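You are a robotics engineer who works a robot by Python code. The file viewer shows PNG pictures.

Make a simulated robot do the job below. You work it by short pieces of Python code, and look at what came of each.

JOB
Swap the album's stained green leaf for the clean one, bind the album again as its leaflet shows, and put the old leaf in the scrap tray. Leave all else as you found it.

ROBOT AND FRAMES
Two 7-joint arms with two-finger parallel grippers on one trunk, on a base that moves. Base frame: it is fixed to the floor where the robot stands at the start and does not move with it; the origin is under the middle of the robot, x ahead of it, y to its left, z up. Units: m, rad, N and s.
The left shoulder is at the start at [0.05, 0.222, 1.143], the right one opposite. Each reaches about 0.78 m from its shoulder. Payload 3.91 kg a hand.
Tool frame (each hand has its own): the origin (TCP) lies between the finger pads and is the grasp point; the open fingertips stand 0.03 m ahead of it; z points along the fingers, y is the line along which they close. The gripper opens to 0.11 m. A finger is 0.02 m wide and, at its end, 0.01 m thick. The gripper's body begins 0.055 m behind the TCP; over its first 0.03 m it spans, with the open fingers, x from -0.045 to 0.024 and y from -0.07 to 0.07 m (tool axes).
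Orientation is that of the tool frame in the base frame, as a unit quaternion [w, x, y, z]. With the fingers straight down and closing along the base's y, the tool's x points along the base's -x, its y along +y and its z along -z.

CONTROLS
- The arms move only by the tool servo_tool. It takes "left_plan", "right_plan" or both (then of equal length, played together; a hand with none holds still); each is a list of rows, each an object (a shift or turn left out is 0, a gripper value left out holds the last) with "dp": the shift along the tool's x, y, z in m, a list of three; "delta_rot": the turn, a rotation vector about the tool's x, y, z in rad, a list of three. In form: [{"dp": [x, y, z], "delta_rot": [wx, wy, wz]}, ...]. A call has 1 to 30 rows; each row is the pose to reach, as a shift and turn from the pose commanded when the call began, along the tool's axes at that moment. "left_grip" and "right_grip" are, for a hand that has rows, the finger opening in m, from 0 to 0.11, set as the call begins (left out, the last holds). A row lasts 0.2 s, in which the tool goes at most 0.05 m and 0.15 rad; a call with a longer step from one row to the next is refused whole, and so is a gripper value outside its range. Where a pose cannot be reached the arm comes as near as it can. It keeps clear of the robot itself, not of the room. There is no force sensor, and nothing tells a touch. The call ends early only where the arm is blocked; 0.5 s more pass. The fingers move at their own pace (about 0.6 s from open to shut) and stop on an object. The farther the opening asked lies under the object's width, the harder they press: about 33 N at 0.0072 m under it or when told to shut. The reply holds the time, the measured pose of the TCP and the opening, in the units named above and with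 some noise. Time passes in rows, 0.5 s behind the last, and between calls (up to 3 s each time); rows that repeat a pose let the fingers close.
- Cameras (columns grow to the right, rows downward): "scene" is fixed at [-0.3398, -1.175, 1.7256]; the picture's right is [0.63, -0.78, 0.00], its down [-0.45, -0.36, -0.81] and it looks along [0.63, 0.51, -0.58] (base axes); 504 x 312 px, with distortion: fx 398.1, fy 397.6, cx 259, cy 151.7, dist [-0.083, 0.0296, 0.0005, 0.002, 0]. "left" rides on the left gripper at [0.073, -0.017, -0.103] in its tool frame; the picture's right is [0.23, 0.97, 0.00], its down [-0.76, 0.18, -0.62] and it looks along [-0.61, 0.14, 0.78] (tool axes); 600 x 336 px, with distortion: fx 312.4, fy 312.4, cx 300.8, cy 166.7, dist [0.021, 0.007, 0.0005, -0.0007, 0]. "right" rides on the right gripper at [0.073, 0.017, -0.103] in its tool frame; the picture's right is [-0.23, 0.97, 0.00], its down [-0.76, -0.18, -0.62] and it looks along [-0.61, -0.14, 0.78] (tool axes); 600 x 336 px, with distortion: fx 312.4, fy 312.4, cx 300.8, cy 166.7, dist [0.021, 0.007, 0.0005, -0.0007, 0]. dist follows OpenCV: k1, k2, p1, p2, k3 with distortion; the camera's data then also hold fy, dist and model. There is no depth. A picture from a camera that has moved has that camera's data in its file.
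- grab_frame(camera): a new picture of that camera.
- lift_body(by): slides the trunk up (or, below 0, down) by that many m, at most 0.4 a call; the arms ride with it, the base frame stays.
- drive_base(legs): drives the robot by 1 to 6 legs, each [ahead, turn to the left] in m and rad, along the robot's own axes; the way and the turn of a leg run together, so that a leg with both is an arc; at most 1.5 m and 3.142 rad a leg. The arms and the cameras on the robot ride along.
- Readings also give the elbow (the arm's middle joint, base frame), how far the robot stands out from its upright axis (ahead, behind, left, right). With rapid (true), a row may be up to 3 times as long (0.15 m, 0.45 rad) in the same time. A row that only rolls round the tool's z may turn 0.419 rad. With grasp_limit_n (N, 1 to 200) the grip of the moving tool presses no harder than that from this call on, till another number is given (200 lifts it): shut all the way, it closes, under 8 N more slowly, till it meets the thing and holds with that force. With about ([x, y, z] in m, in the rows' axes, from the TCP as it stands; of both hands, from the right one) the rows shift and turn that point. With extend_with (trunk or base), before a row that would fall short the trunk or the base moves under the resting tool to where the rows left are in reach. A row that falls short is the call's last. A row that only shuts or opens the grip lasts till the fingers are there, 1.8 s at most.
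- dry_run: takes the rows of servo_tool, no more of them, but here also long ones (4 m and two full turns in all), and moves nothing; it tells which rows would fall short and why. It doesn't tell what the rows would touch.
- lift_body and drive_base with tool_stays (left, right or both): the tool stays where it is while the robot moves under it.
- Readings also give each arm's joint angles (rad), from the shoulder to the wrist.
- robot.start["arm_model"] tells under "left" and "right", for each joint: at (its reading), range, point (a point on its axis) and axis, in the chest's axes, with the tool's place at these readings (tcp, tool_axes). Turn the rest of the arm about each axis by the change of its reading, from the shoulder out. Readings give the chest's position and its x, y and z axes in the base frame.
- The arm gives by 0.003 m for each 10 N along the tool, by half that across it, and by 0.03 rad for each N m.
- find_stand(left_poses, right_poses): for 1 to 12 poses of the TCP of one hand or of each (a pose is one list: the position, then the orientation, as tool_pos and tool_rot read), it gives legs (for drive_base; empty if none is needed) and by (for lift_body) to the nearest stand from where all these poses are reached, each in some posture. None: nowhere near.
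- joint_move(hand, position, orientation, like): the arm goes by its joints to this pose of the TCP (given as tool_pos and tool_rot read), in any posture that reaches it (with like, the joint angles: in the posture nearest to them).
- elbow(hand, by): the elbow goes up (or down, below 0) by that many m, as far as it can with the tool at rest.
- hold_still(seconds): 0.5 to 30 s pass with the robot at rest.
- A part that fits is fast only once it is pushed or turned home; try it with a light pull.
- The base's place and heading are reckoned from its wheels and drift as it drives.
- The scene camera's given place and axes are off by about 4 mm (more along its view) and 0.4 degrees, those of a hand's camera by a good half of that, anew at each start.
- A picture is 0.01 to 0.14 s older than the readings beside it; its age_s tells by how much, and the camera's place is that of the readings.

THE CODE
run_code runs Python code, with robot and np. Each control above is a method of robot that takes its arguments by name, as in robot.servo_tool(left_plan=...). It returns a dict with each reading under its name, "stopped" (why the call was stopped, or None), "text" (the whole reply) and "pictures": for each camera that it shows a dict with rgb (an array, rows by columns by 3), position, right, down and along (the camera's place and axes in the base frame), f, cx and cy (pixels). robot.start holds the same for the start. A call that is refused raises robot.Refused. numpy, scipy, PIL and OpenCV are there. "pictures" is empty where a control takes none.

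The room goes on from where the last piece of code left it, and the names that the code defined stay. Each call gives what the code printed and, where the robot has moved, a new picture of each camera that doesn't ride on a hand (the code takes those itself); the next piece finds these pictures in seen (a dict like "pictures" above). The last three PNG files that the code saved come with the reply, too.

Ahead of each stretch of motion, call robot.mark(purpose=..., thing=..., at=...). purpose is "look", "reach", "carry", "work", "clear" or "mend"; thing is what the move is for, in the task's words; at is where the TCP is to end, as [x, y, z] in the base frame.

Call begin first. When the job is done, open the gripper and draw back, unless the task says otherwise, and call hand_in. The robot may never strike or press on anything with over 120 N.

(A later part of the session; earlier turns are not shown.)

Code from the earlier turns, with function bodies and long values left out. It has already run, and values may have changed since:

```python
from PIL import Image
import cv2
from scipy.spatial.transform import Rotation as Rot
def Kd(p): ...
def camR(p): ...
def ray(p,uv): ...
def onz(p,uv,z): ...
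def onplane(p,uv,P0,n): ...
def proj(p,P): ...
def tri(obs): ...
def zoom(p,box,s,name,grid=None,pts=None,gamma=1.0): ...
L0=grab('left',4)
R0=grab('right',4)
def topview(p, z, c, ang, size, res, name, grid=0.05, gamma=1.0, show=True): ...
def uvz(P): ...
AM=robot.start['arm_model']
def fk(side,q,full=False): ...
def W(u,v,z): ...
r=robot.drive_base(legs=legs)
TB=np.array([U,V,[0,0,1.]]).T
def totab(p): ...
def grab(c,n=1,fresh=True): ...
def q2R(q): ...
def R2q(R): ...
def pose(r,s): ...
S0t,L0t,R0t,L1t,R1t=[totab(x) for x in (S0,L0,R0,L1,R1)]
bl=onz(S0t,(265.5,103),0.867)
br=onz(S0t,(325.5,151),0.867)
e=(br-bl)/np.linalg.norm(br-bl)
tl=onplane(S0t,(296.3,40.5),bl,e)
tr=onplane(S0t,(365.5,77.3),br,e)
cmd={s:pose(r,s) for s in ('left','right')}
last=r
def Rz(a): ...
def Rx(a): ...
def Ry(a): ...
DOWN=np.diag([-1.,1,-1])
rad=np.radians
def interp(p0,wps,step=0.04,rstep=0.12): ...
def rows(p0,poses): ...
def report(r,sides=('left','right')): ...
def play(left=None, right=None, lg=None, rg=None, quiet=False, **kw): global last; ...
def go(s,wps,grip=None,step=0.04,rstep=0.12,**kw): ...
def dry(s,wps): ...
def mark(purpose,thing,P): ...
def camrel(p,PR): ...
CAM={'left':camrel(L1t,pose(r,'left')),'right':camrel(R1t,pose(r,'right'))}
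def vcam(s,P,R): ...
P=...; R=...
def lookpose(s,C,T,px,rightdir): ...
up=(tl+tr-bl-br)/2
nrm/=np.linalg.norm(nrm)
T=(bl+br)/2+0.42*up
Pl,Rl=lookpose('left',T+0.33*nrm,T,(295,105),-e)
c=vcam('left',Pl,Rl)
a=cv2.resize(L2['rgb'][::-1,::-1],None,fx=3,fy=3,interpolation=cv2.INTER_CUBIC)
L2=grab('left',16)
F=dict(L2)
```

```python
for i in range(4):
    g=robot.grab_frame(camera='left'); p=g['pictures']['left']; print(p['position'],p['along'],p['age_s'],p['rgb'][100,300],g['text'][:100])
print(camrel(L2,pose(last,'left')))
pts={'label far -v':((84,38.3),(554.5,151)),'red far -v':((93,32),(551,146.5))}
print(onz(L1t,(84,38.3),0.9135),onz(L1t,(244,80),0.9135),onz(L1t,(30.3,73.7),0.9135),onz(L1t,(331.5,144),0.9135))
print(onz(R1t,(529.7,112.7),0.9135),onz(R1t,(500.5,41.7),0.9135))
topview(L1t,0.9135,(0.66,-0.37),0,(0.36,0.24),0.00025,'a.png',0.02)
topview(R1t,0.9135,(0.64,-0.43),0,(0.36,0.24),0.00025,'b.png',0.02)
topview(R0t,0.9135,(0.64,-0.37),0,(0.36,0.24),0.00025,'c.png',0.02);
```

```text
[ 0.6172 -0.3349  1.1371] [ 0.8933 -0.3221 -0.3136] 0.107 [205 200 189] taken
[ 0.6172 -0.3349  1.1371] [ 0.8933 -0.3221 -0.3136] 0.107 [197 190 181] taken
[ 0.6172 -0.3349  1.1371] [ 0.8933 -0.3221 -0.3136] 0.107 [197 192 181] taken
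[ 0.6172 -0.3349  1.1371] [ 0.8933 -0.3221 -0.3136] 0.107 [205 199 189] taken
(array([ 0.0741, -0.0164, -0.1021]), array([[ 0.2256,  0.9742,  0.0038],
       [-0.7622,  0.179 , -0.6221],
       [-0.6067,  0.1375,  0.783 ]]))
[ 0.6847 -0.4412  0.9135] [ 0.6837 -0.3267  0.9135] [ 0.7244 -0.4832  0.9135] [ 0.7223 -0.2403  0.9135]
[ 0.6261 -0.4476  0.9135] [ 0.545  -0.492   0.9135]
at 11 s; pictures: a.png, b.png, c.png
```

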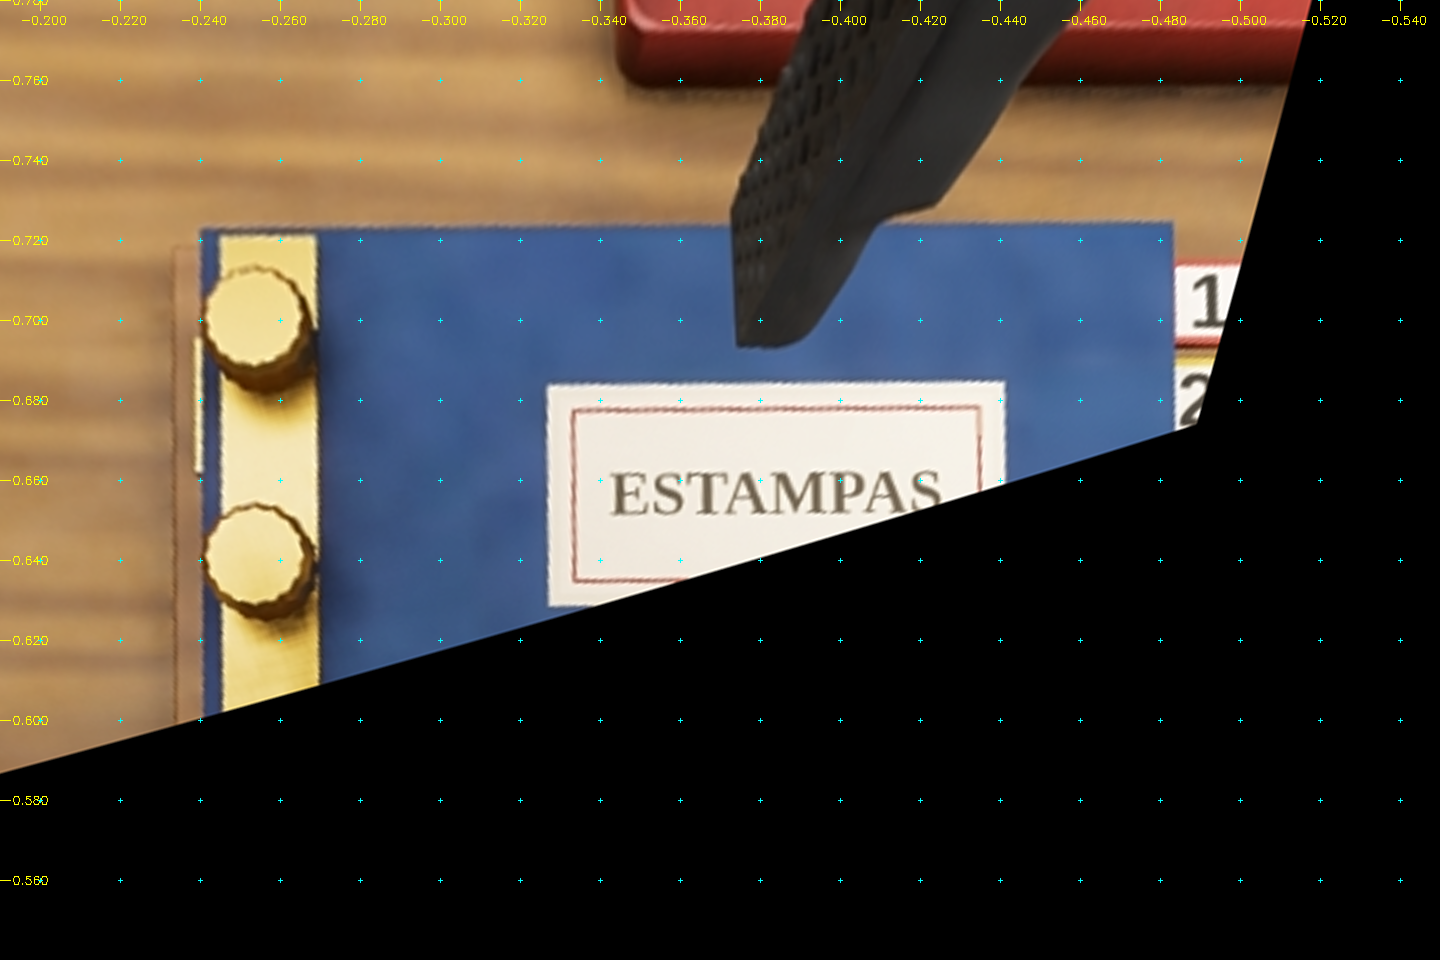

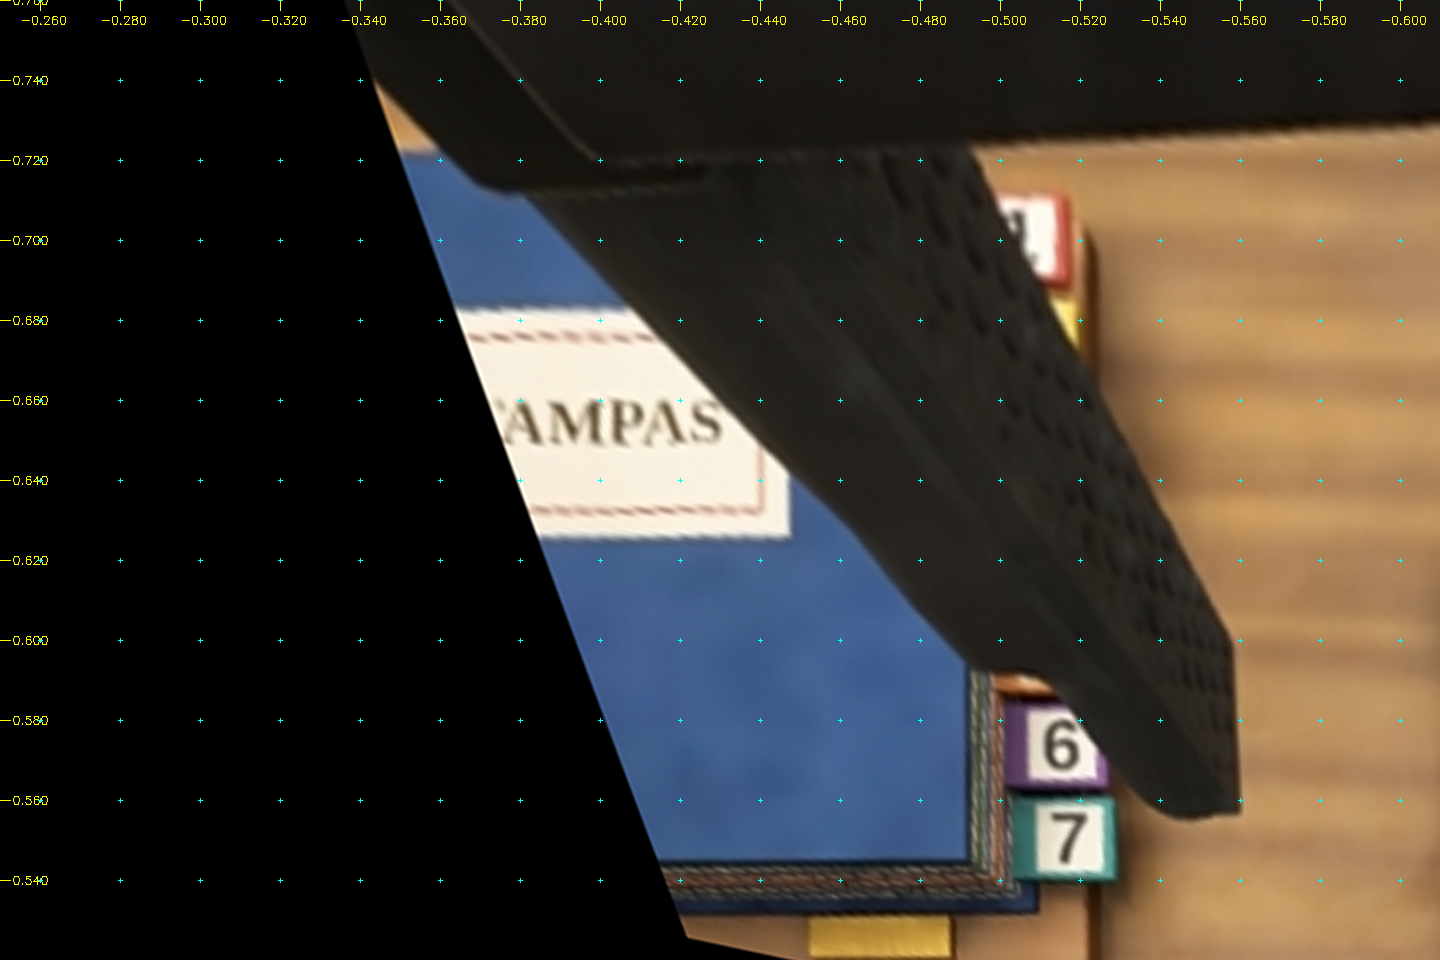

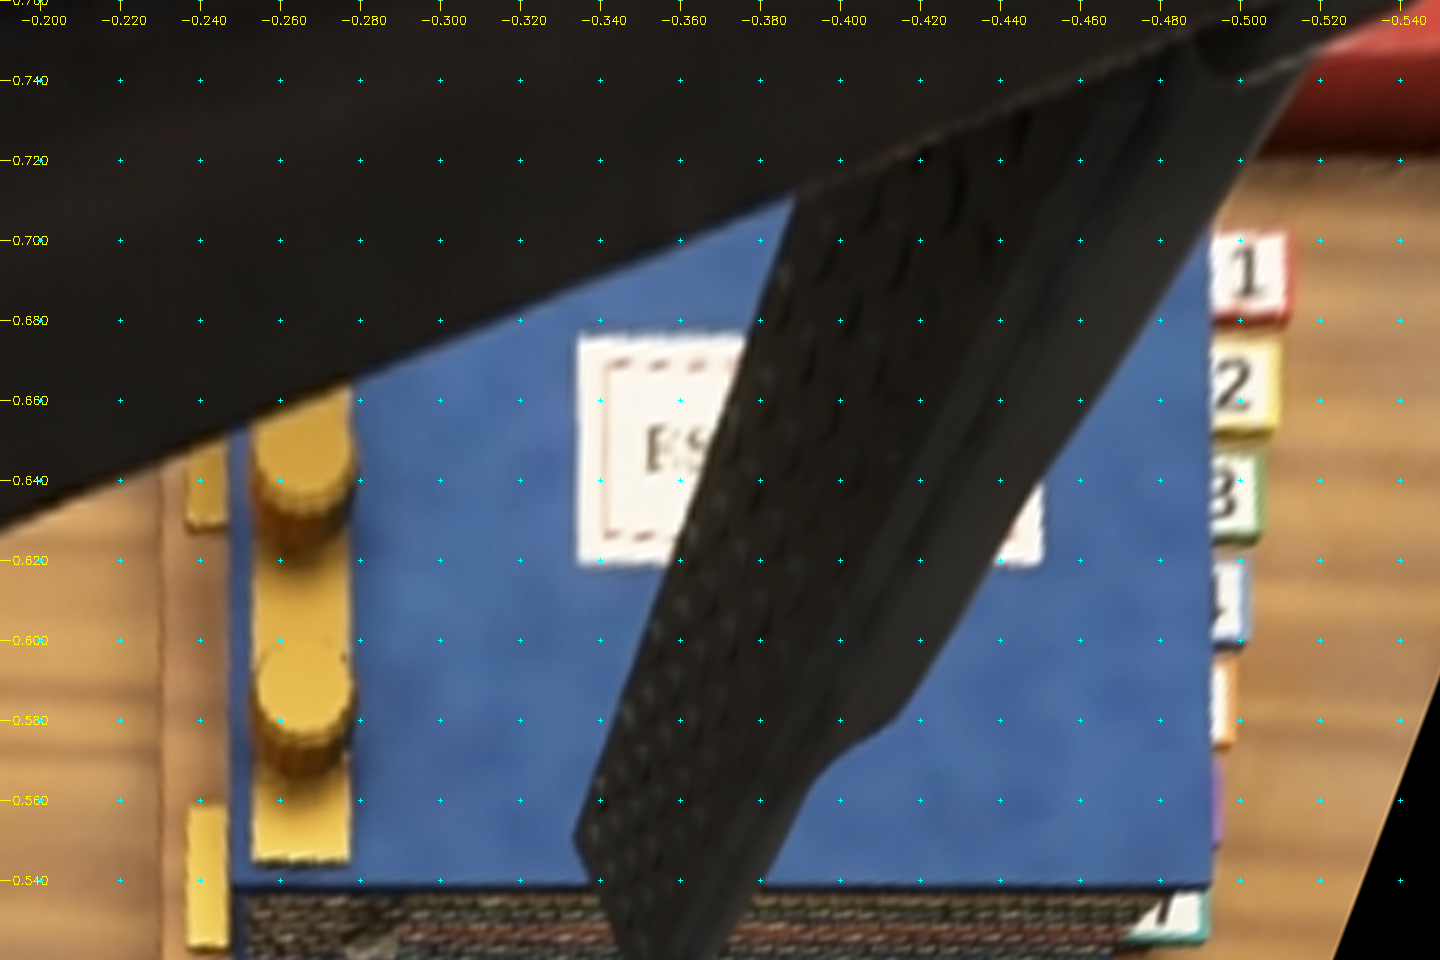

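```python
from scipy.optimize import least_squares
print(last['text'])
chestP=TB.T@np.array([0.0749,-0.3583,1.1435]); chestR=TB.T@Rz(np.arctan2(-0.3472,0.9378))
T0={s:(chestP+chestR@np.array(AM[s]['tcp']),chestR@DOWN) for s in ('left','right')}
for s in T0:
    Pm,Rm=pose(r,s); Pt,Rt=T0[s]; D=Rt@Rm.T
    print(s,Pt-Pm,Rot.from_matrix(D).as_rotvec())
    cmd[s]=(D@(cmd[s][0]-Pm)+Pt,D@cmd[s][1])
report(last)
def ik(s,P,R,q0,w=0.02,elb=None):
    lo,hi=np.array(AM[s]['range']).T; q0=np.clip(q0,lo+1e-3,hi-1e-3)
    def f(q):
        p,T,pts,_=fk(s,q,True); p=chestP+chestR@p;T=chestR@T
        return np.r_[(p-P)*10,Rot.from_matrix(T@R.T).as_rotvec(),w*(q-q0)*0.1]
    o=least_squares(f,q0,bounds=(lo,hi)); p,T,pts,_=fk(s,o.x,True)
    return o.x,np.linalg.norm(o.fun[:3])/10,np.linalg.norm(o.fun[3:6]),chestP+chestR@pts[3]
def track(s,wps,q0=None,p0=None):
    q=np.array(last[s+'_joint angles']) if q0 is None else q0; p=cmd[s] if p0 is None else p0
    for w in wps:
        for P,R in interp(p,[w],0.05,0.2): q,ep,er,el=ik(s,P,R,q)
        p=(np.array(w[0],float),w[1]); print(np.array(w[0]),q.round(2),round(ep,4),round(er,3),'elbow',el)
    return q
FLAT=np.array([[1,0,0],[0,0,-1],[0,1,0.]]).T   # x=+u,y=down,z=+v
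def flat(pitch): return Rx(-rad(pitch))@FLAT
UPR=Ry(-np.pi/2)@FLAT
print(flat(25),UPR)
print('opt1')
track('right',[((0.6,-0.62,1.05),Rz(rad(90))@Rx(rad(0))@Ry(rad(-35))@DOWN),((0.64,-0.53,0.925),flat(25)),((0.70,-0.53,0.94),flat(8)),((0.70,-0.4,1.1),UPR),((0.70,-0.07,1.1),UPR),((0.745,-0.07,1.0),UPR),((0.545,-0.07,0.98),UPR)]);
print('opt2')
F2=Rz(0)@FLAT@Rz(np.pi)
track('right',[((0.64,-0.53,0.925),Rx(-rad(25))@F2),((0.70,-0.53,0.94),Rx(-rad(8))@F2),((0.70,-0.4,1.1),UPR@Rz(np.pi)),((0.70,-0.07,1.1),UPR@Rz(np.pi)),((0.745,-0.07,1.0),UPR@Rz(np.pi)),((0.545,-0.07,0.98),UPR@Rz(np.pi))]);
print('left')
track('left',[((0.58,-0.26,0.94),Rz(rad(-55))@DOWN),((0.70,-0.26,0.94),Rz(rad(-55))@DOWN),((0.79,-0.19,0.895),DOWN),((0.6,-0.155,0.895),DOWN)]);
```

```text
time: 10.7
left_tool_pos: [0.7295, -0.3757, 1.0933]
left_tool_rot: [0.286, 0.274, 0.918, -0.01]
left_opening: 0.11
left_joint angles: [1.904, 0.639, -1.737, 1.374, -1.721, 1.239, -2.592]
left_elbow: [0.4809, -0.0999, 1.224]
right_tool_pos: [0.1998, -0.8077, 1.1013]
right_tool_rot: [0.0, 0.176, 0.984, -0.001]
right_opening: 0.1102
right_joint angles: [0.808, 1.628, -0.255, 2.171, -1.201, 1.995, -2.492]
right_elbow: [-0.0527, -0.8643, 1.1659]
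left joints allow a turn about the tool's z of: [0.349, -5.585]
trunk travel left (down, up): [-0.385, 0.097]
robot x, y, heading: [0.0706, -0.3646, -0.354]
stands out: [0.655, 0.293, 0.451, 0.583]
chest position: [0.0749, -0.3585, 1.1437]
chest axes: [[0.9378, -0.347, 0.0], [0.347, 0.9378, 0.0001], [0.0, -0.0001, 1.0]]
left [0.     0.0003 0.0011] [ 0.0004 -0.002  -0.0006]
right [-0.0006  0.0005 -0.0001] [ 0.002   0.0004 -0.0006]
left t 10.7 P [ 0.8183 -0.0608  1.0933] err mm [ 1.2  0.4 -2.9] rot err deg [ 0.28 -0.07  0.06] open 0.11 q [ 1.9   0.64 -1.74  1.37 -1.72  1.24 -2.59] stopped None
right t 10.7 P [ 0.4995 -0.6654  1.1013] err mm [ 0.7 -0.5  0. ] rot err deg [-0.11 -0.03  0.03] open 0.1102 q [ 0.81  1.63 -0.26  2.17 -1.2   2.   -2.49] stopped None
[[ 1.      0.      0.    ]
 [ 0.     -0.4226  0.9063]
 [ 0.     -0.9063 -0.4226]] [[ 0.  1.  0.]
 [ 0.  0.  1.]
 [ 1. -0.  0.]]
opt1
[ 0.6  -0.62  1.05] [ 0.63  1.03  0.01  2.06 -1.46  2.01 -3.  ] 0.0353 0.903 elbow [ 0.3879 -0.77    1.0314]
[ 0.64  -0.53   0.925] [-0.95  2.34  0.2   1.63 -2.86 -0.97 -3.  ] 0.0185 0.787 elbow [ 0.4608 -0.7223  1.2507]
[ 0.7  -0.53  0.94] [-1.15  2.23  0.49  1.41 -2.86 -1.07 -3.  ] 0.0187 0.754 elbow [ 0.4611 -0.7403  1.2049]
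[ 0.7 -0.4  1.1] [-0.43  2.57  0.5   2.3  -2.86  0.49 -3.  ] 0.0358 1.654 elbow [ 0.3985 -0.6684  1.3679]
[ 0.7  -0.07  1.1 ] [-1.15  2.57  1.24  1.97 -2.86  0.09 -3.  ] 0.1521 1.742 elbow [ 0.516  -0.6551  1.2433]
[ 0.745 -0.07   1.   ] [-1.15  2.57  1.09  1.95 -2.86  0.1  -3.  ] 0.1956 1.825 elbow [ 0.5166 -0.6561  1.2405]
[ 0.545 -0.07   0.98 ] [-1.15  2.57  1.14  2.29 -2.86  0.22 -3.  ] 0.1664 1.822 elbow [ 0.5164 -0.6558  1.2413]
opt2
[ 0.64  -0.53   0.925] [ 0.42  1.07 -0.49  1.61 -0.91  1.3  -3.  ] 0.0 0.0 elbow [ 0.3599 -0.7723  1.0121]
[ 0.7  -0.53  0.94] [ 0.51  0.61 -0.09  1.2  -1.12  1.68 -3.  ] 0.0 0.0 elbow [ 0.4148 -0.6816  0.9391]
[ 0.7 -0.4  1.1] [ 1.74  0.96 -1.96  1.59 -2.86 -0.94 -1.88] 0.0 0.0 elbow [ 0.4653 -0.7437  1.1681]
[ 0.7  -0.07  1.1 ] [ 1.59  0.09 -1.76  1.21 -2.7  -0.44 -1.96] 0.0 0.0 elbow [ 0.5675 -0.5125  1.1456]
[ 0.745 -0.07   1.   ] [ 1.38 -0.09 -1.82  0.74 -2.75 -0.73 -2.02] 0.0 0.0 elbow [ 0.5555 -0.4613  1.0831]
[ 0.545 -0.07   0.98 ] [ 1.03  0.2  -1.55  1.72 -2.84 -0.01 -2.4 ] 0.0 0.0 elbow [ 0.5253 -0.5478  0.9928]
left
[ 0.58 -0.26  0.94] [ 1.73  0.34 -1.78  1.87 -1.48  1.37 -2.64] 0.0 0.0 elbow [0.5282 0.0188 1.1842]
[ 0.7  -0.26  0.94] [ 1.58  0.22 -1.63  1.34 -1.57  1.51 -3.  ] 0.0009 0.031 elbow [ 0.5409 -0.0176  1.1441]
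[ 0.79  -0.19   0.895] [ 1.49  0.13 -1.64  0.78 -1.57  1.46 -2.53] 0.0 0.0 elbow [ 0.5437 -0.0429  1.1177]
[ 0.6   -0.155  0.895] [ 1.5   0.68 -1.69  1.94 -1.68  1.44 -1.92] 0.0 0.0 elbow [0.4837 0.1062 1.125 ]
at 11 s; pictures: none, as the robot has not moved
```

```python
R2=grab('right',1); print(R1t['position'],R2['position'],R1t['along'],R2['along'])
print(robot.start['pictures'].keys())
for p,s in ((L0,'left'),(R0,'right')):
    Pc=np.array([0.0007,-0.0001,1.1437])+np.array(AM[s]['tcp']); print(camrel(p,(Pc,np.array(AM[s]['tool_axes']).T)))
for p,s in ((L1t,'left'),(R1t,'right'),(R2,'right')): print(camrel(p,T0[s]))
print(camrel(L2,cmd['left']))
print('opt1')
qa=track('right',[((0.55,-0.64,1.08),Rz(rad(-90))@DOWN),((0.62,-0.60,1.0),flat(60)),((0.64,-0.53,0.925),flat(25)),((0.70,-0.53,0.94),flat(8)),((0.70,-0.4,1.1),UPR),((0.70,-0.07,1.1),UPR),((0.745,-0.07,1.0),UPR),((0.545,-0.07,0.98),UPR)]);
qa=track('right',[((0.55,-0.64,1.08),Rz(rad(90))@DOWN),((0.62,-0.60,1.0),flat(60)),((0.64,-0.53,0.925),flat(25)),((0.70,-0.53,0.94),flat(8)),((0.70,-0.4,1.1),UPR),((0.70,-0.07,1.1),UPR),((0.745,-0.07,1.0),UPR),((0.545,-0.07,0.98),UPR)]);
```

```text
[ 0.4244 -0.6516  1.2051] [ 0.4246 -0.6517  1.205 ] [ 0.6135 -0.1146 -0.7814] [ 0.6134 -0.1142 -0.7815]
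dict_keys(['scene', 'right', 'left'])
(array([ 0.0732, -0.0166, -0.1026]), array([[ 0.2266,  0.974 ,  0.0001],
       [-0.7616,  0.1772, -0.6233],
       [-0.6071,  0.1412,  0.782 ]]))
(array([ 0.0741,  0.0176, -0.1029]), array([[-0.227 ,  0.9739, -0.0008],
       [-0.762 , -0.1781, -0.6226],
       [-0.6065, -0.1408,  0.7826]]))
(array([ 0.0722, -0.0159, -0.1008]), array([[ 0.2289,  0.9735, -0.0007],
       [-0.7608,  0.1784, -0.624 ],
       [-0.6073,  0.1433,  0.7814]]))
(array([ 0.0737,  0.0168, -0.1038]), array([[-0.2288,  0.9735,  0.0005],
       [-0.7607, -0.1785, -0.6241],
       [-0.6074, -0.1432,  0.7814]]))
(array([ 0.0735,  0.0166, -0.1037]), array([[-0.2286,  0.9735,  0.0002],
       [-0.7608, -0.1786, -0.624 ],
       [-0.6074, -0.1428,  0.7815]]))
(array([ 0.0748, -0.0166, -0.099 ]), array([[ 0.2239,  0.9746, -0.0008],
       [-0.7623,  0.1747, -0.6232],
       [-0.6072,  0.1401,  0.7821]]))
opt1
[ 0.55 -0.64  1.08] [ 0.03  2.09  0.13  2.08 -1.04  1.46 -1.02] 0.0 0.0 elbow [ 0.2967 -0.7768  1.2932]
[ 0.62 -0.6   1.  ] [-0.42  2.16  0.09  1.81 -0.5   1.    0.02] 0.0 0.0 elbow [ 0.3676 -0.7622  1.2877]
[ 0.64  -0.53   0.925] [-1.15  2.08  0.48  1.61  0.12  1.   -0.59] 0.0 0.0 elbow [ 0.4277 -0.7688  1.1894]
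[ 0.7  -0.53  0.94] [-1.15  2.54  0.    1.38  0.95  1.39 -1.  ] 0.0077 0.145 elbow [ 0.5088 -0.6784  1.2248]
[ 0.7 -0.4  1.1] [-0.94  2.53  0.36  1.59  0.96  1.23 -2.32] 0.0 0.0 elbow [ 0.4871 -0.6755  1.2755]
[ 0.7  -0.07  1.1 ] [-1.15  2.57  1.17  1.94  1.62  0.08 -2.94] 0.1518 0.304 elbow [ 0.5163 -0.6555  1.2421]
[ 0.745 -0.07   1.   ] [-1.15  2.57  1.02  1.92  1.59  0.1  -2.98] 0.1956 0.428 elbow [ 0.5167 -0.6567  1.2392]
[ 0.545 -0.07   0.98 ] [-1.15  2.57  1.02  2.21  1.55  0.11 -3.  ] 0.1643 0.345 elbow [ 0.5167 -0.6567  1.2392]
[ 0.55 -0.64  1.08] [-1.15  1.86  1.58  2.29 -1.44  2.01 -3.  ] 0.0317 0.757 elbow [ 0.3764 -0.7954  1.1855]
[ 0.62 -0.6   1.  ] [-0.5   2.57 -0.23  1.77 -2.86 -0.99 -3.  ] 0.0167 0.744 elbow [ 0.4135 -0.6795  1.3505]
[ 0.64  -0.53   0.925] [-0.95  2.34  0.2   1.63 -2.86 -0.97 -3.  ] 0.0185 0.787 elbow [ 0.4608 -0.7223  1.2507]
[ 0.7  -0.53  0.94] [-1.15  2.23  0.49  1.41 -2.86 -1.07 -3.  ] 0.0187 0.754 elbow [ 0.4611 -0.7403  1.2049]
[ 0.7 -0.4  1.1] [-0.43  2.57  0.5   2.3  -2.86  0.49 -3.  ] 0.0358 1.654 elbow [ 0.3985 -0.6684  1.3679]
[ 0.7  -0.07  1.1 ] [-1.15  2.57  1.24  1.97 -2.86  0.09 -3.  ] 0.1521 1.742 elbow [ 0.516  -0.6551  1.2433]
[ 0.745 -0.07   1.   ] [-1.15  2.57  1.09  1.95 -2.86  0.1  -3.  ] 0.1956 1.825 elbow [ 0.5166 -0.6561  1.2405]
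[ 0.545 -0.07   0.98 ] [-1.15  2.57  1.14  2.29 -2.86  0.22 -3.  ] 0.1664 1.822 elbow [ 0.5164 -0.6558  1.2413]
at 11 s; pictures: none, as the robot has not moved
```

```python
def ikall(s,P,R,sw_list=(-60,-30,0,20,40,60,80,100,120),show=True):
    lo,hi=np.array(AM[s]['range']).T; sg=1 if s=='left' else -1
    sh=chestP+chestR@np.array([0.05,0.2222*sg,0]); Wp=np.array(P)-0.19*R[:,2]
    d=Wp-sh; dn=d/np.linalg.norm(d); dn0=np.array([0,0,-1.]); dn0-=dn*(dn0@dn); dn0/=np.linalg.norm(dn0)
    out_=np.cross(dn,dn0)*sg; res=[]
    if show: print('pose',np.array(P),'wrist dist',np.linalg.norm(d).round(3))
    for sw in sw_list:
        ed=dn0*np.cos(rad(sw))+out_*np.sin(rad(sw)); nn=np.cross(dn,ed)
        def f(q4):
            p,T,pts,_=fk(s,np.r_[q4,0,0,0],True); pts=chestP+pts@chestR.T; ev=pts[3]-sh; ev=ev-dn*(ev@dn)
            return np.r_[pts[5]-Wp,0.2*(ev/np.linalg.norm(ev)-ed)]
        best=None
        for g in ([1,0.5,-1*sg*1.0,1.5],[0.8,1.2,0,1.5],[1.5,0.3,-1.5,1.2],[0.5,0.2,0,1]):
            o=least_squares(f,g,bounds=(lo[:4],hi[:4]))
            if best is None or o.cost<best.cost-1e-9: best=o
            if o.cost<1e-9: break
        if best.cost>1e-6: continue
        sols=[]
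        for g in ([0,1,0],[2,1,2],[-2,1,-2],[2,1,-2],[-2,1,2],[0,-1,0],[2,-1,2],[-2,-1,-2],[2,-1,-2],[-2,-1,2]):
            o=least_squares(lambda w:Rot.from_matrix(chestR@fk(s,np.r_[best.x,w])[1]@R.T).as_rotvec(),g,bounds=(lo[4:],hi[4:]))
            if o.cost<1e-8 and not any(np.allclose(o.x,x,atol=0.02) for x in sols): sols.append(o.x)
            if len(sols)==2: break
        el=chestP+chestR@fk(s,np.r_[best.x,0,0,0],True)[2][3]
        if show: print('  sw',sw,best.x.round(2),[x.round(2) for x in sols],'elbow',el.round(2))
        res.append((sw,best.x,sols))
    return res
for P,R in [((0.64,-0.51,0.925),flat(25)),((0.70,-0.51,0.94),flat(8)),((0.68,-0.3,1.1),UPR),((0.68,-0.07,1.0),UPR),((0.545,-0.07,0.98),UPR)]:
    ikall('right',P,R,(20,40,60,80,100,120))
```

```text
pose [ 0.64  -0.51   0.925] wrist dist 0.428
  sw 20 [0.31 0.43 0.2  1.65] [array([-1.55,  1.86,  0.38]), array([ 1.59, -1.86, -2.76])] elbow [ 0.38 -0.64  0.89]
  sw 40 [ 0.29  0.68 -0.03  1.65] [array([-1.32,  1.61,  0.35]), array([ 1.82, -1.61, -2.79])] elbow [ 0.36 -0.7   0.93]
  sw 60 [ 0.35  0.93 -0.31  1.65] [array([-1.08,  1.36,  0.25]), array([ 2.06, -1.36, -2.89])] elbow [ 0.36 -0.75  0.98]
  sw 80 [ 0.6   1.14 -0.77  1.65] [array([-0.8 ,  1.16,  0.09])] elbow [ 0.37 -0.78  1.04]
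  sw 100 [ 1.24  1.24 -1.61  1.65] [array([-0.45,  1.  , -0.15]), array([ 2.69, -1.  ,  3.  ])] elbow [ 0.39 -0.79  1.11]
  sw 120 [ 1.85  1.13 -2.42  1.65] [array([-0.04,  0.94, -0.45])] elbow [ 0.42 -0.78  1.17]
pose [ 0.7  -0.51  0.94] wrist dist 0.499
  sw 20 [0.5  0.43 0.1  1.25] [array([-1.33,  1.78,  0.22]), array([ 1.81, -1.78, -2.93])] elbow [ 0.42 -0.64  0.92]
  sw 40 [ 0.51  0.63 -0.19  1.25] [array([-1.06,  1.59,  0.14])] elbow [ 0.41 -0.69  0.94]
  sw 60 [ 0.61  0.82 -0.54  1.25] [array([-0.77,  1.42,  0.01])] elbow [ 0.41 -0.72  0.98]
  sw 80 [ 0.83  0.97 -1.    1.25] [array([-0.45,  1.3 , -0.16]), array([ 2.69, -1.3 ,  2.98])] elbow [ 0.42 -0.75  1.03]
  sw 100 [ 1.18  1.02 -1.59  1.25] [array([-0.11,  1.25, -0.37])] elbow [ 0.44 -0.76  1.08]
  sw 120 [ 1.53  0.96 -2.17  1.25] [array([ 0.24,  1.26, -0.58])] elbow [ 0.46 -0.75  1.13]
pose [ 0.68 -0.3   1.1 ] wrist dist 0.414
  sw 20 [ 0.66  0.24 -0.26  1.71] [array([-1.39,  1.25, -0.82]), array([ 1.75, -1.25,  2.32])] elbow [ 0.47 -0.58  0.93]
  sw 40 [ 0.77  0.48 -0.53  1.71] [array([-1.13,  1.  , -0.91]), array([ 2.01, -1.  ,  2.23])] elbow [ 0.47 -0.64  0.96]
  sw 60 [ 0.97  0.68 -0.88  1.71] [array([-0.78,  0.78, -1.11]), array([ 2.36, -0.78,  2.03])] elbow [ 0.48 -0.69  1.02]
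  sw 80 [ 1.28  0.8  -1.32  1.71] [array([-0.28,  0.64, -1.46]), array([ 2.86, -0.64,  1.68])] elbow [ 0.49 -0.71  1.09]
  sw 100 [ 1.65  0.8  -1.82  1.71] [array([ 0.3 ,  0.65, -1.91]), array([-2.84, -0.65,  1.23])] elbow [ 0.5  -0.71  1.16]
  sw 120 [ 1.96  0.68 -2.27  1.71] [array([ 0.79,  0.79, -2.26]), array([-2.35, -0.79,  0.88])] elbow [ 0.51 -0.68  1.22]
pose [ 0.68 -0.07  1.  ] wrist dist 0.507
  sw 20 [ 0.73 -0.16 -0.68  1.19] [array([-1.49,  0.84, -1.18]), array([ 1.65, -0.84,  1.96])] elbow [ 0.47 -0.45  0.94]
  sw 40 [ 0.87 -0.03 -0.96  1.19] [array([-1.15,  0.65, -1.26]), array([ 1.99, -0.65,  1.89])] elbow [ 0.5  -0.48  0.96]
  sw 60 [ 1.04  0.06 -1.25  1.19] [array([-0.67,  0.49, -1.48]), array([ 2.47, -0.49,  1.66])] elbow [ 0.53 -0.51  1.  ]
  sw 80 [ 1.23  0.09 -1.56  1.19] [array([ 0.01,  0.42, -1.91])] elbow [ 0.55 -0.51  1.05]
  sw 100 [ 1.43  0.06 -1.86  1.19] [array([ 0.68,  0.49, -2.34]), array([-2.47, -0.49,  0.81])] elbow [ 0.56 -0.51  1.09]
  sw 120 [ 1.6  -0.02 -2.16  1.19] [array([ 1.15,  0.65, -2.56]), array([-1.99, -0.65,  0.58])] elbow [ 0.57 -0.48  1.14]
pose [ 0.545 -0.07   0.98 ] wrist dist 0.413
  sw 20 [ 0.43 -0.02 -0.9   1.72] [array([-1.84,  0.66, -0.84]), array([ 1.3 , -0.66,  2.3 ])] elbow [ 0.4  -0.49  0.88]
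  sw 40 [ 0.65  0.11 -1.14  1.72] [array([-1.71,  0.4 , -0.73]), array([ 1.43, -0.4 ,  2.41])] elbow [ 0.46 -0.53  0.91]
  sw 60 [ 0.91  0.19 -1.41  1.72] [array([-1.53,  0.13, -0.68]), array([ 1.61, -0.13,  2.46])] elbow [ 0.51 -0.55  0.96]
  sw 80 [ 1.17  0.19 -1.7   1.72] [array([-1.6 , -0.14, -0.39]), array([1.54, 0.14, 2.75])] elbow [ 0.54 -0.55  1.03]
  sw 100 [ 1.42  0.13 -1.97  1.72] [array([-1.43, -0.41, -0.33]), array([1.71, 0.41, 2.81])] elbow [ 0.56 -0.53  1.09]
  sw 120 [ 1.65 -0.   -2.22  1.72] [array([-1.3 , -0.67, -0.23]), array([1.84, 0.67, 2.91])] elbow [ 0.57 -0.49  1.15]
at 11 s; pictures: none, as the robot has not moved
```

```python
print(onz(L1t,(351,53),0.926),onz(L1t,(326.3,120.5),0.926))
Pn=np.array([0.580,-0.258,0.985]); Rn=Rz(rad(-60))@DOWN
mark('reach','near binding nut',(0.580,-0.258,0.945))
go('left',[(Pn,Rn)],grip=0.045)
print(last['text'])
L3=grab('left',6); print(camrel(L3,cmd['left']),camrel(L3,pose(last,'left')))
zoom(L3,(0,0,600,336),3,'a.png',20)
```

```text
[ 0.6375 -0.2567  0.926 ] [ 0.6938 -0.2559  0.926 ]
left t 13.0 P [ 0.5781 -0.2617  0.9847] err mm [-1.9 -3.7 -0.3] rot err deg [-0.04 -0.11  0.13] open 0.0452 q [ 1.8   0.35 -1.72  1.87 -1.38  1.44 -2.74] stopped None
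time: 13.0
left_tool_pos: [0.4299, -0.4668, 0.9847]
left_tool_rot: [0.001, 0.662, 0.75, 0.0]
left_opening: 0.0452
left_joint angles: [1.805, 0.347, -1.717, 1.871, -1.381, 1.445, -2.738]
left_elbow: [0.4907, -0.1895, 1.2061]
right_tool_pos: [0.1998, -0.8075, 1.1014]
right_tool_rot: [0.0, 0.176, 0.984, -0.001]
right_opening: 0.1102
right_joint angles: [0.808, 1.625, -0.251, 2.169, -1.201, 1.998, -2.491]
right_elbow: [-0.0523, -0.8667, 1.1657]
left joints allow a turn about the tool's z of: [0.175, -6.283]
trunk travel left (down, up): [-0.385, 0.097]
robot x, y, heading: [0.0706, -0.3646, -0.354]
stands out: [0.432, 0.293, 0.361, 0.583]
chest position: [0.0749, -0.3582, 1.1433]
chest axes: [[0.9379, -0.347, 0.0001], [0.347, 0.9379, -0.0002], [0.0, 0.0002, 1.0]]
(array([ 0.071 , -0.0195, -0.1006]), array([[ 0.2292,  0.9734, -0.0025],
       [-0.7611,  0.1776, -0.6239],
       [-0.6068,  0.1449,  0.7815]])) (array([ 0.0732, -0.0157, -0.101 ]), array([[ 0.2269,  0.9739, -0.0015],
       [-0.7624,  0.1767, -0.6225],
       [-0.606 ,  0.1424,  0.7826]]))
at 13 s; pictures: scene, a.png
```

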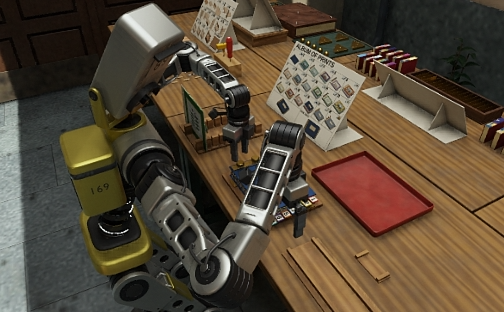

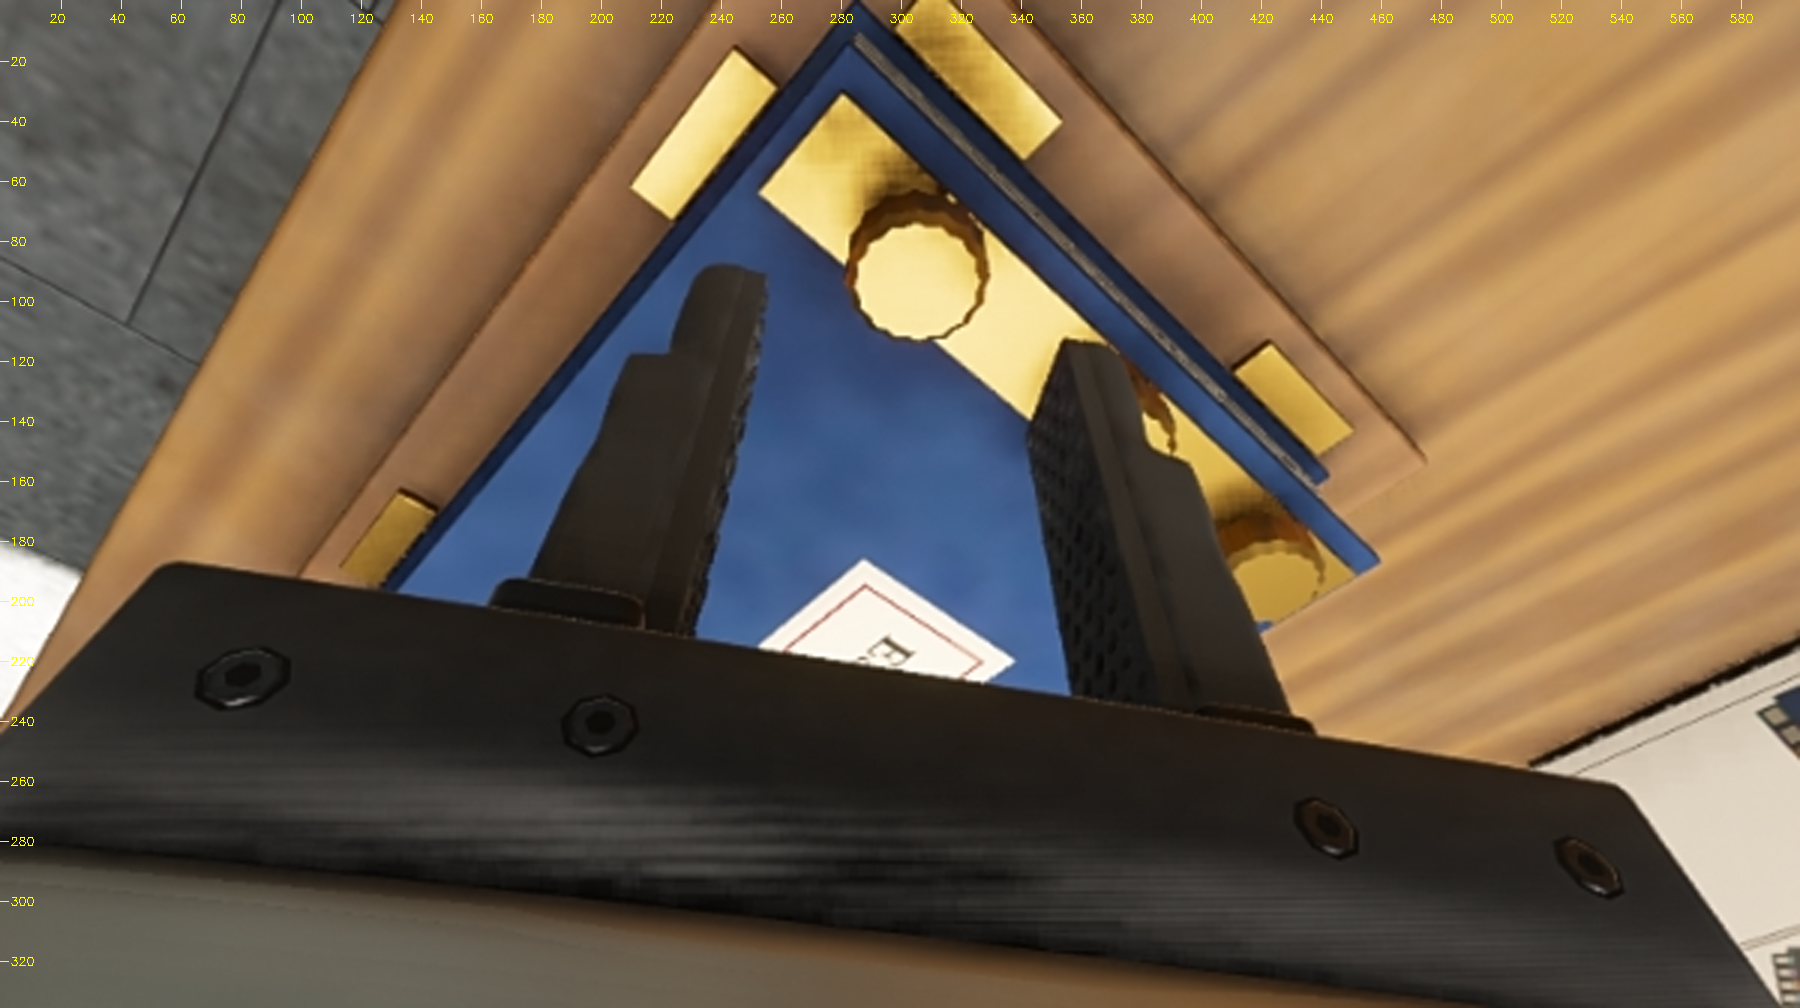

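```python
def fkw(r,s):
    p,T=fk(s,r[s+'_joint angles']); Rc=TB.T@np.array(r['chest axes']).T
    return TB.T@np.array(r['chest position'])+Rc@p,Rc@T
CAMN={'left':camrel(L0,(np.array([0.0007,-0.0001,1.1437])+np.array(AM['left']['tcp']),np.array(AM['left']['tool_axes']).T)),
      'right':camrel(R0,(np.array([0.0007,-0.0001,1.1437])+np.array(AM['right']['tcp']),np.array(AM['right']['tool_axes']).T))}
def campose(p,s):
    o,C=CAMN[s]; R=camR(p).T@C; return p['position']-R@o,R
print('fk',fkw(last,'left')[0],'reading',pose(last,'left')[0],'cam',campose(L3,'left')[0],'cmd',cmd['left'][0])
r2=robot.hold_still(seconds=0.5); last=r2
L3b=grab('left',6)
print('fk',fkw(r2,'left')[0],'reading',pose(r2,'left')[0],'cam',campose(L3b,'left')[0],r2['time'],r2['left_joint angles'])
def shift(a,b,box):
    x0,y0,x1,y1=box
    A=cv2.cvtColor(a['rgb'],cv2.COLOR_RGB2GRAY)[y0:y1,x0:x1].astype(np.float32);B=cv2.cvtColor(b['rgb'],cv2.COLOR_RGB2GRAY)[y0:y1,x0:x1].astype(np.float32)
    w=np.eye(2,3,dtype=np.float32); cc,w=cv2.findTransformECC(A,B,w,cv2.MOTION_TRANSLATION,(3,200,1e-6),None,1); return w[:,2],cc
print(shift(L3,L3b,(200,0,360,85)))
```

```text
fk [ 0.5786 -0.2622  0.9848] reading [ 0.5781 -0.2617  0.9847] cam [ 0.579  -0.2611  0.9831] cmd [ 0.58  -0.258  0.985]
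fk [ 0.5793 -0.2622  0.9849] reading [ 0.5786 -0.2617  0.9848] cam [ 0.5794 -0.2611  0.9832] 13.5 [1.805, 0.349, -1.717, 1.869, -1.379, 1.443, -2.738]
(array([-0.2846, -0.3531], dtype=float32), 0.9918516556821915)
at 13 s; pictures: scene
```

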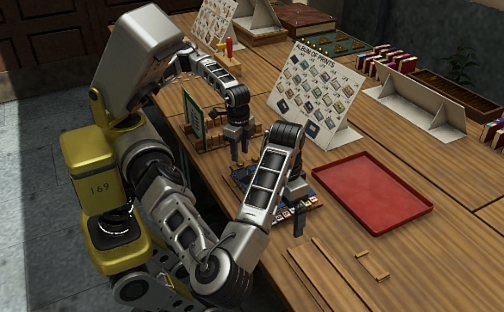

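```python
from scipy.ndimage import map_coordinates, gaussian_filter
def edgepts(p,a,b,n=None,rng=2.5,mode='abs',trim=0.08):
    # refine an image edge running from pixel a to pixel b
    im=(p['rgb'].astype(float)/255.)**2.2
    a=np.array(a,float);b=np.array(b,float);L=np.linalg.norm(b-a);t=(b-a)/L;nn=np.array([-t[1],t[0]])
    n=n or max(3,int(L/5)); out=[]
    ss=np.arange(-rng-1,rng+1.01,0.1)
    im=p['rgb'].astype(float)
    for f in np.linspace(trim,1-trim,n):
        c=a+(b-a)*f; prof=0
        for k in (-1.5,-0.5,0.5,1.5):
            xy=c[None]+t*k+ss[:,None]*nn
            prof=prof+np.stack([map_coordinates(im[...,ch],[xy[:,1],xy[:,0]],order=1,mode='nearest') for ch in range(3)],1)
        g=np.linalg.norm(prof[10:]-prof[:-10],axis=1); sm=ss[5:-5]
        i=np.argmax(g); 
        if i<3 or i>len(g)-4: continue
        w=np.clip(g-0.6*g[i],0,None); w[np.abs(sm-sm[i])>1.3]=0
        out.append(c+nn*(w@sm)/w.sum())
    return np.array(out)
def fitline(P):
    P=np.array(P)
    for it in range(3):
        c=P.mean(0); t=np.linalg.svd(P-c)[2][0]; nn=np.array([-t[1],t[0]]); d=(P-c)@nn
        k=np.abs(d)<max(0.25,2*d.std())
        if k.sum()>=3: P=P[k]
    return c,t
def corner(p,c,a,b,rng=2.0):
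    l1=fitline(edgepts(p,c,a,rng=rng,trim=0.15));l2=fitline(edgepts(p,c,b,rng=rng,trim=0.15))
    s=np.linalg.solve(np.array([l1[1],-l2[1]]).T,l2[0]-l1[0]); return l1[0]+l1[1]*s[0]
OB={}  # name -> list of (image key, uv)
IM={'L1':L1t,'R1':R1t,'L3':L3b,'R0':R0t}
for k,s in (('L1','left'),('R1','right'),('L3','left'),('R0','right')): IM[k]['cam']=s
def add(name,k,c,a=None,b=None,rng=2.0):
    uv=corner(IM[k],c,a,b,rng) if a is not None else np.array(c,float)
    OB.setdefault(name,{})[k]=uv; print(name,k,uv.round(2),(uv-np.array(c)).round(1))
add('lab_far_l','L1',(244,80),(200,68.5),(254,20))
add('lab_far_r','L1',(84,38.3),(130,50),(78.5,5))
add('lab_near_l','L1',(257,4.8),(238,0.5),(250,45))
add('cov_far_r','L1',(30.3,73.7),(90,88),(14,12))
add('cov_far_l','L1',(331.5,144),(250,125),(340,123))
add('bar_far_r','L1',(301.5,135.5),(327,141.5),(308.5,115))
add('bar_far_l','L1',(327.3,141.5),(303,136),(330.5,133))
add('lab_near_l','L3',(287.3,185.3),(256,212),(335,218))
add('lab_far_l','L3',(337.3,219.3),(290,187),(326,226))
add('cov_far_l','L3',(459.3,186.3),(440,165),(448,192.5))
add('bar_near_l','L3',(280,30),(253,62),(308,56))
add('bar_near_r','L3',(252,63),(279,31),(279,86))
add('lab_near_r','R1',(529.7,112.7),(590,102.7),(526.5,124))
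add('lab_far_r','R1',(553,151)) if False else None
add('cov_near_r','R1',(500.5,41.7),(580,26),(490.5,88))
for nme,o in OB.items():
    if len(o)>1: print(nme,*tri([(IM[k],uv) for k,uv in o.items()]))
zoom(L3b,(190,0,480,230),5,'a.png',10,pts=[o['L3'] for o in OB.values() if 'L3' in o])
```

```text
lab_far_l L1 [244.12  80.32] [0.1 0.3]
lab_far_r L1 [84.24 38.52] [0.2 0.2]
lab_near_l L1 [256.75   4.8 ] [-0.2 -0. ]
cov_far_r L1 [30.12 74.02] [-0.2  0.3]
cov_far_l L1 [332.8  142.77] [ 1.3 -1.2]
bar_far_r L1 [301.67 135.82] [0.2 0.3]
bar_far_l L1 [327.26 141.82] [-0.   0.3]
lab_near_l L3 [286.9  185.42] [-0.4  0.1]
lab_far_l L3 [337.96 219.64] [0.7 0.3]
cov_far_l L3 [460.33 186.46] [1.  0.2]
bar_near_l L3 [280.1   30.27] [0.1 0.3]
bar_near_r L3 [252.13  63.48] [0.1 0.5]
lab_near_r R1 [529.95 112.69] [ 0.2 -0. ]
cov_near_r R1 [499.05  42.43] [-1.5  0.7]
lab_far_l [ 0.6847 -0.3268  0.9116] [0.0002, 0.0002]
lab_near_l [ 0.6287 -0.3273  0.9118] [0.0002, 0.0002]
cov_far_l [ 0.7215 -0.2391  0.9128] [0.0005, 0.0005]
at 13 s; pictures: a.png
```

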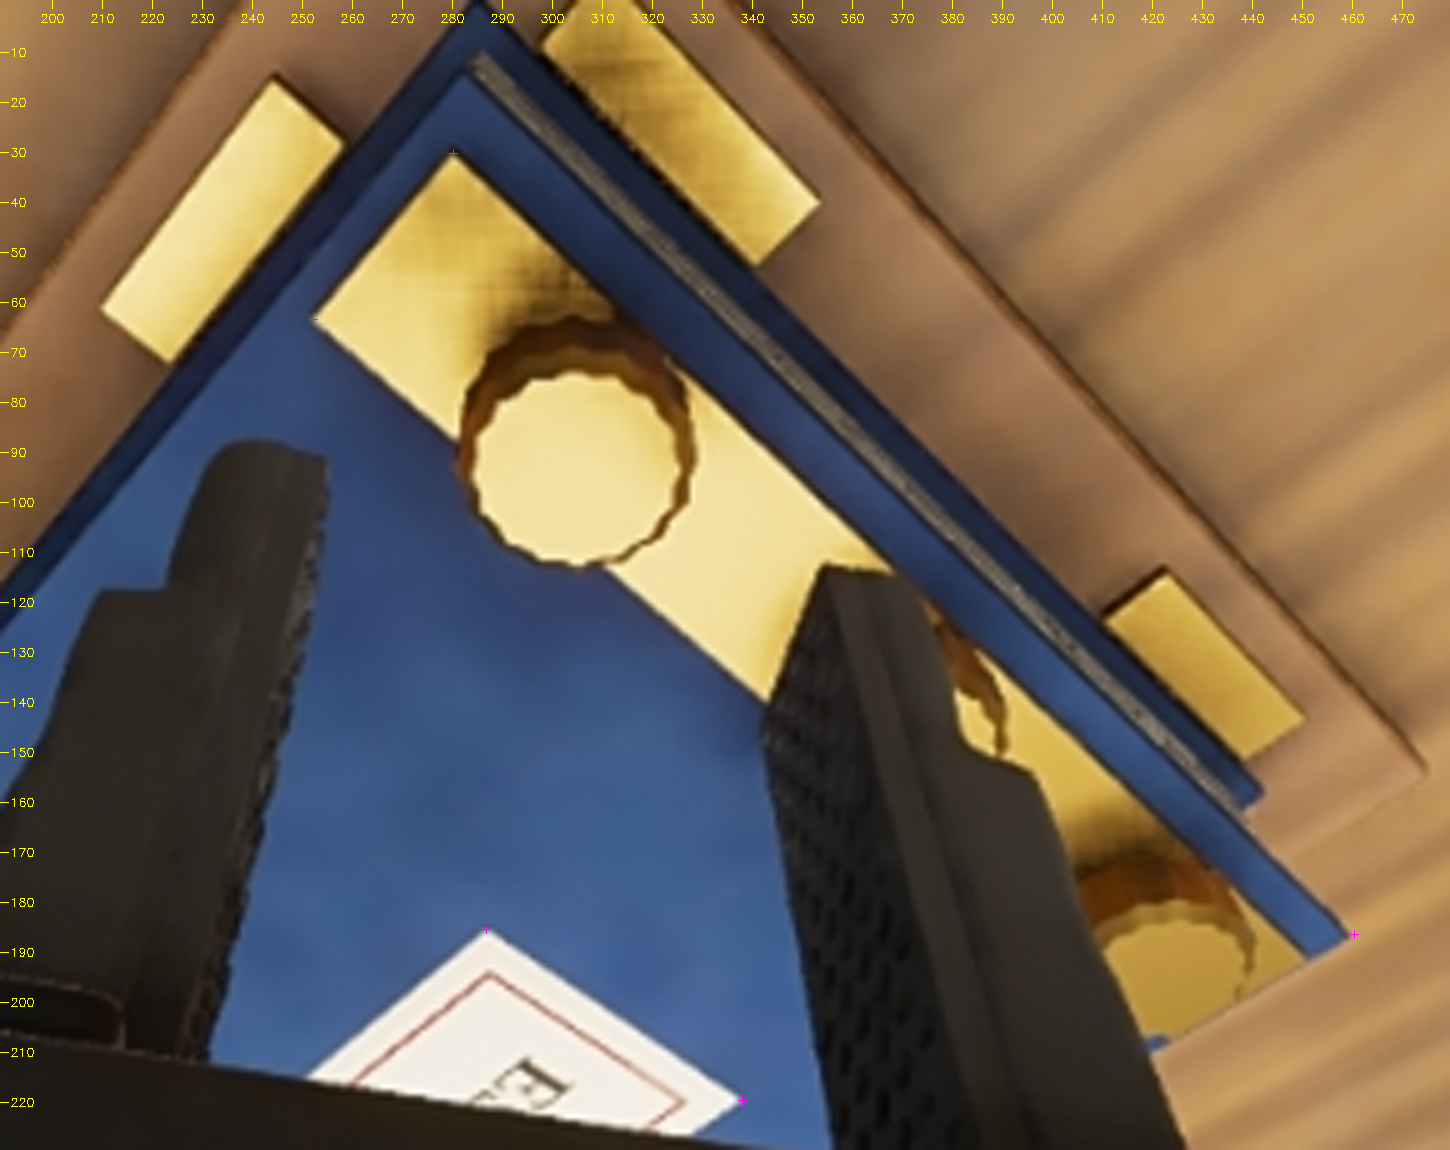

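```python
def toolcam(s,M=None):
    o,C=(M or CAMN)[s]; q={k:L1t[k] for k in ('f','fy','cx','cy','dist')}; q.update(position=o,right=C[0],down=C[1],along=C[2]); return q
tc=toolcam('left')
def tips(op): return [(x,y,0.03) for y in (-op/2,op/2) for x in (0.01,-0.01)]
print(proj(tc,tips(0.11)),proj(tc,tips(0.0452)))
zoom(L3b,(205,75,405,175),8,'a.png',10,pts=proj(tc,tips(0.0452)),gamma=0.6)
zoom(L1t,(130,60,470,190),5,'b.png',10,pts=proj(tc,tips(0.11)),gamma=0.6)
zoom(R1t,(130,55,470,185),5,'c.png',10,pts=proj(toolcam('right'),tips(0.1102)),gamma=0.6)
```

```text
[[181.7864  71.7657]
 [182.0976 111.7407]
 [414.8003 121.8201]
 [397.6405 154.1833]] [[256.0417  87.891 ]
 [250.3823 125.2405]
 [351.2844 108.3326]
 [338.5571 142.5977]]
at 13 s; pictures: a.png, b.png, c.png
```

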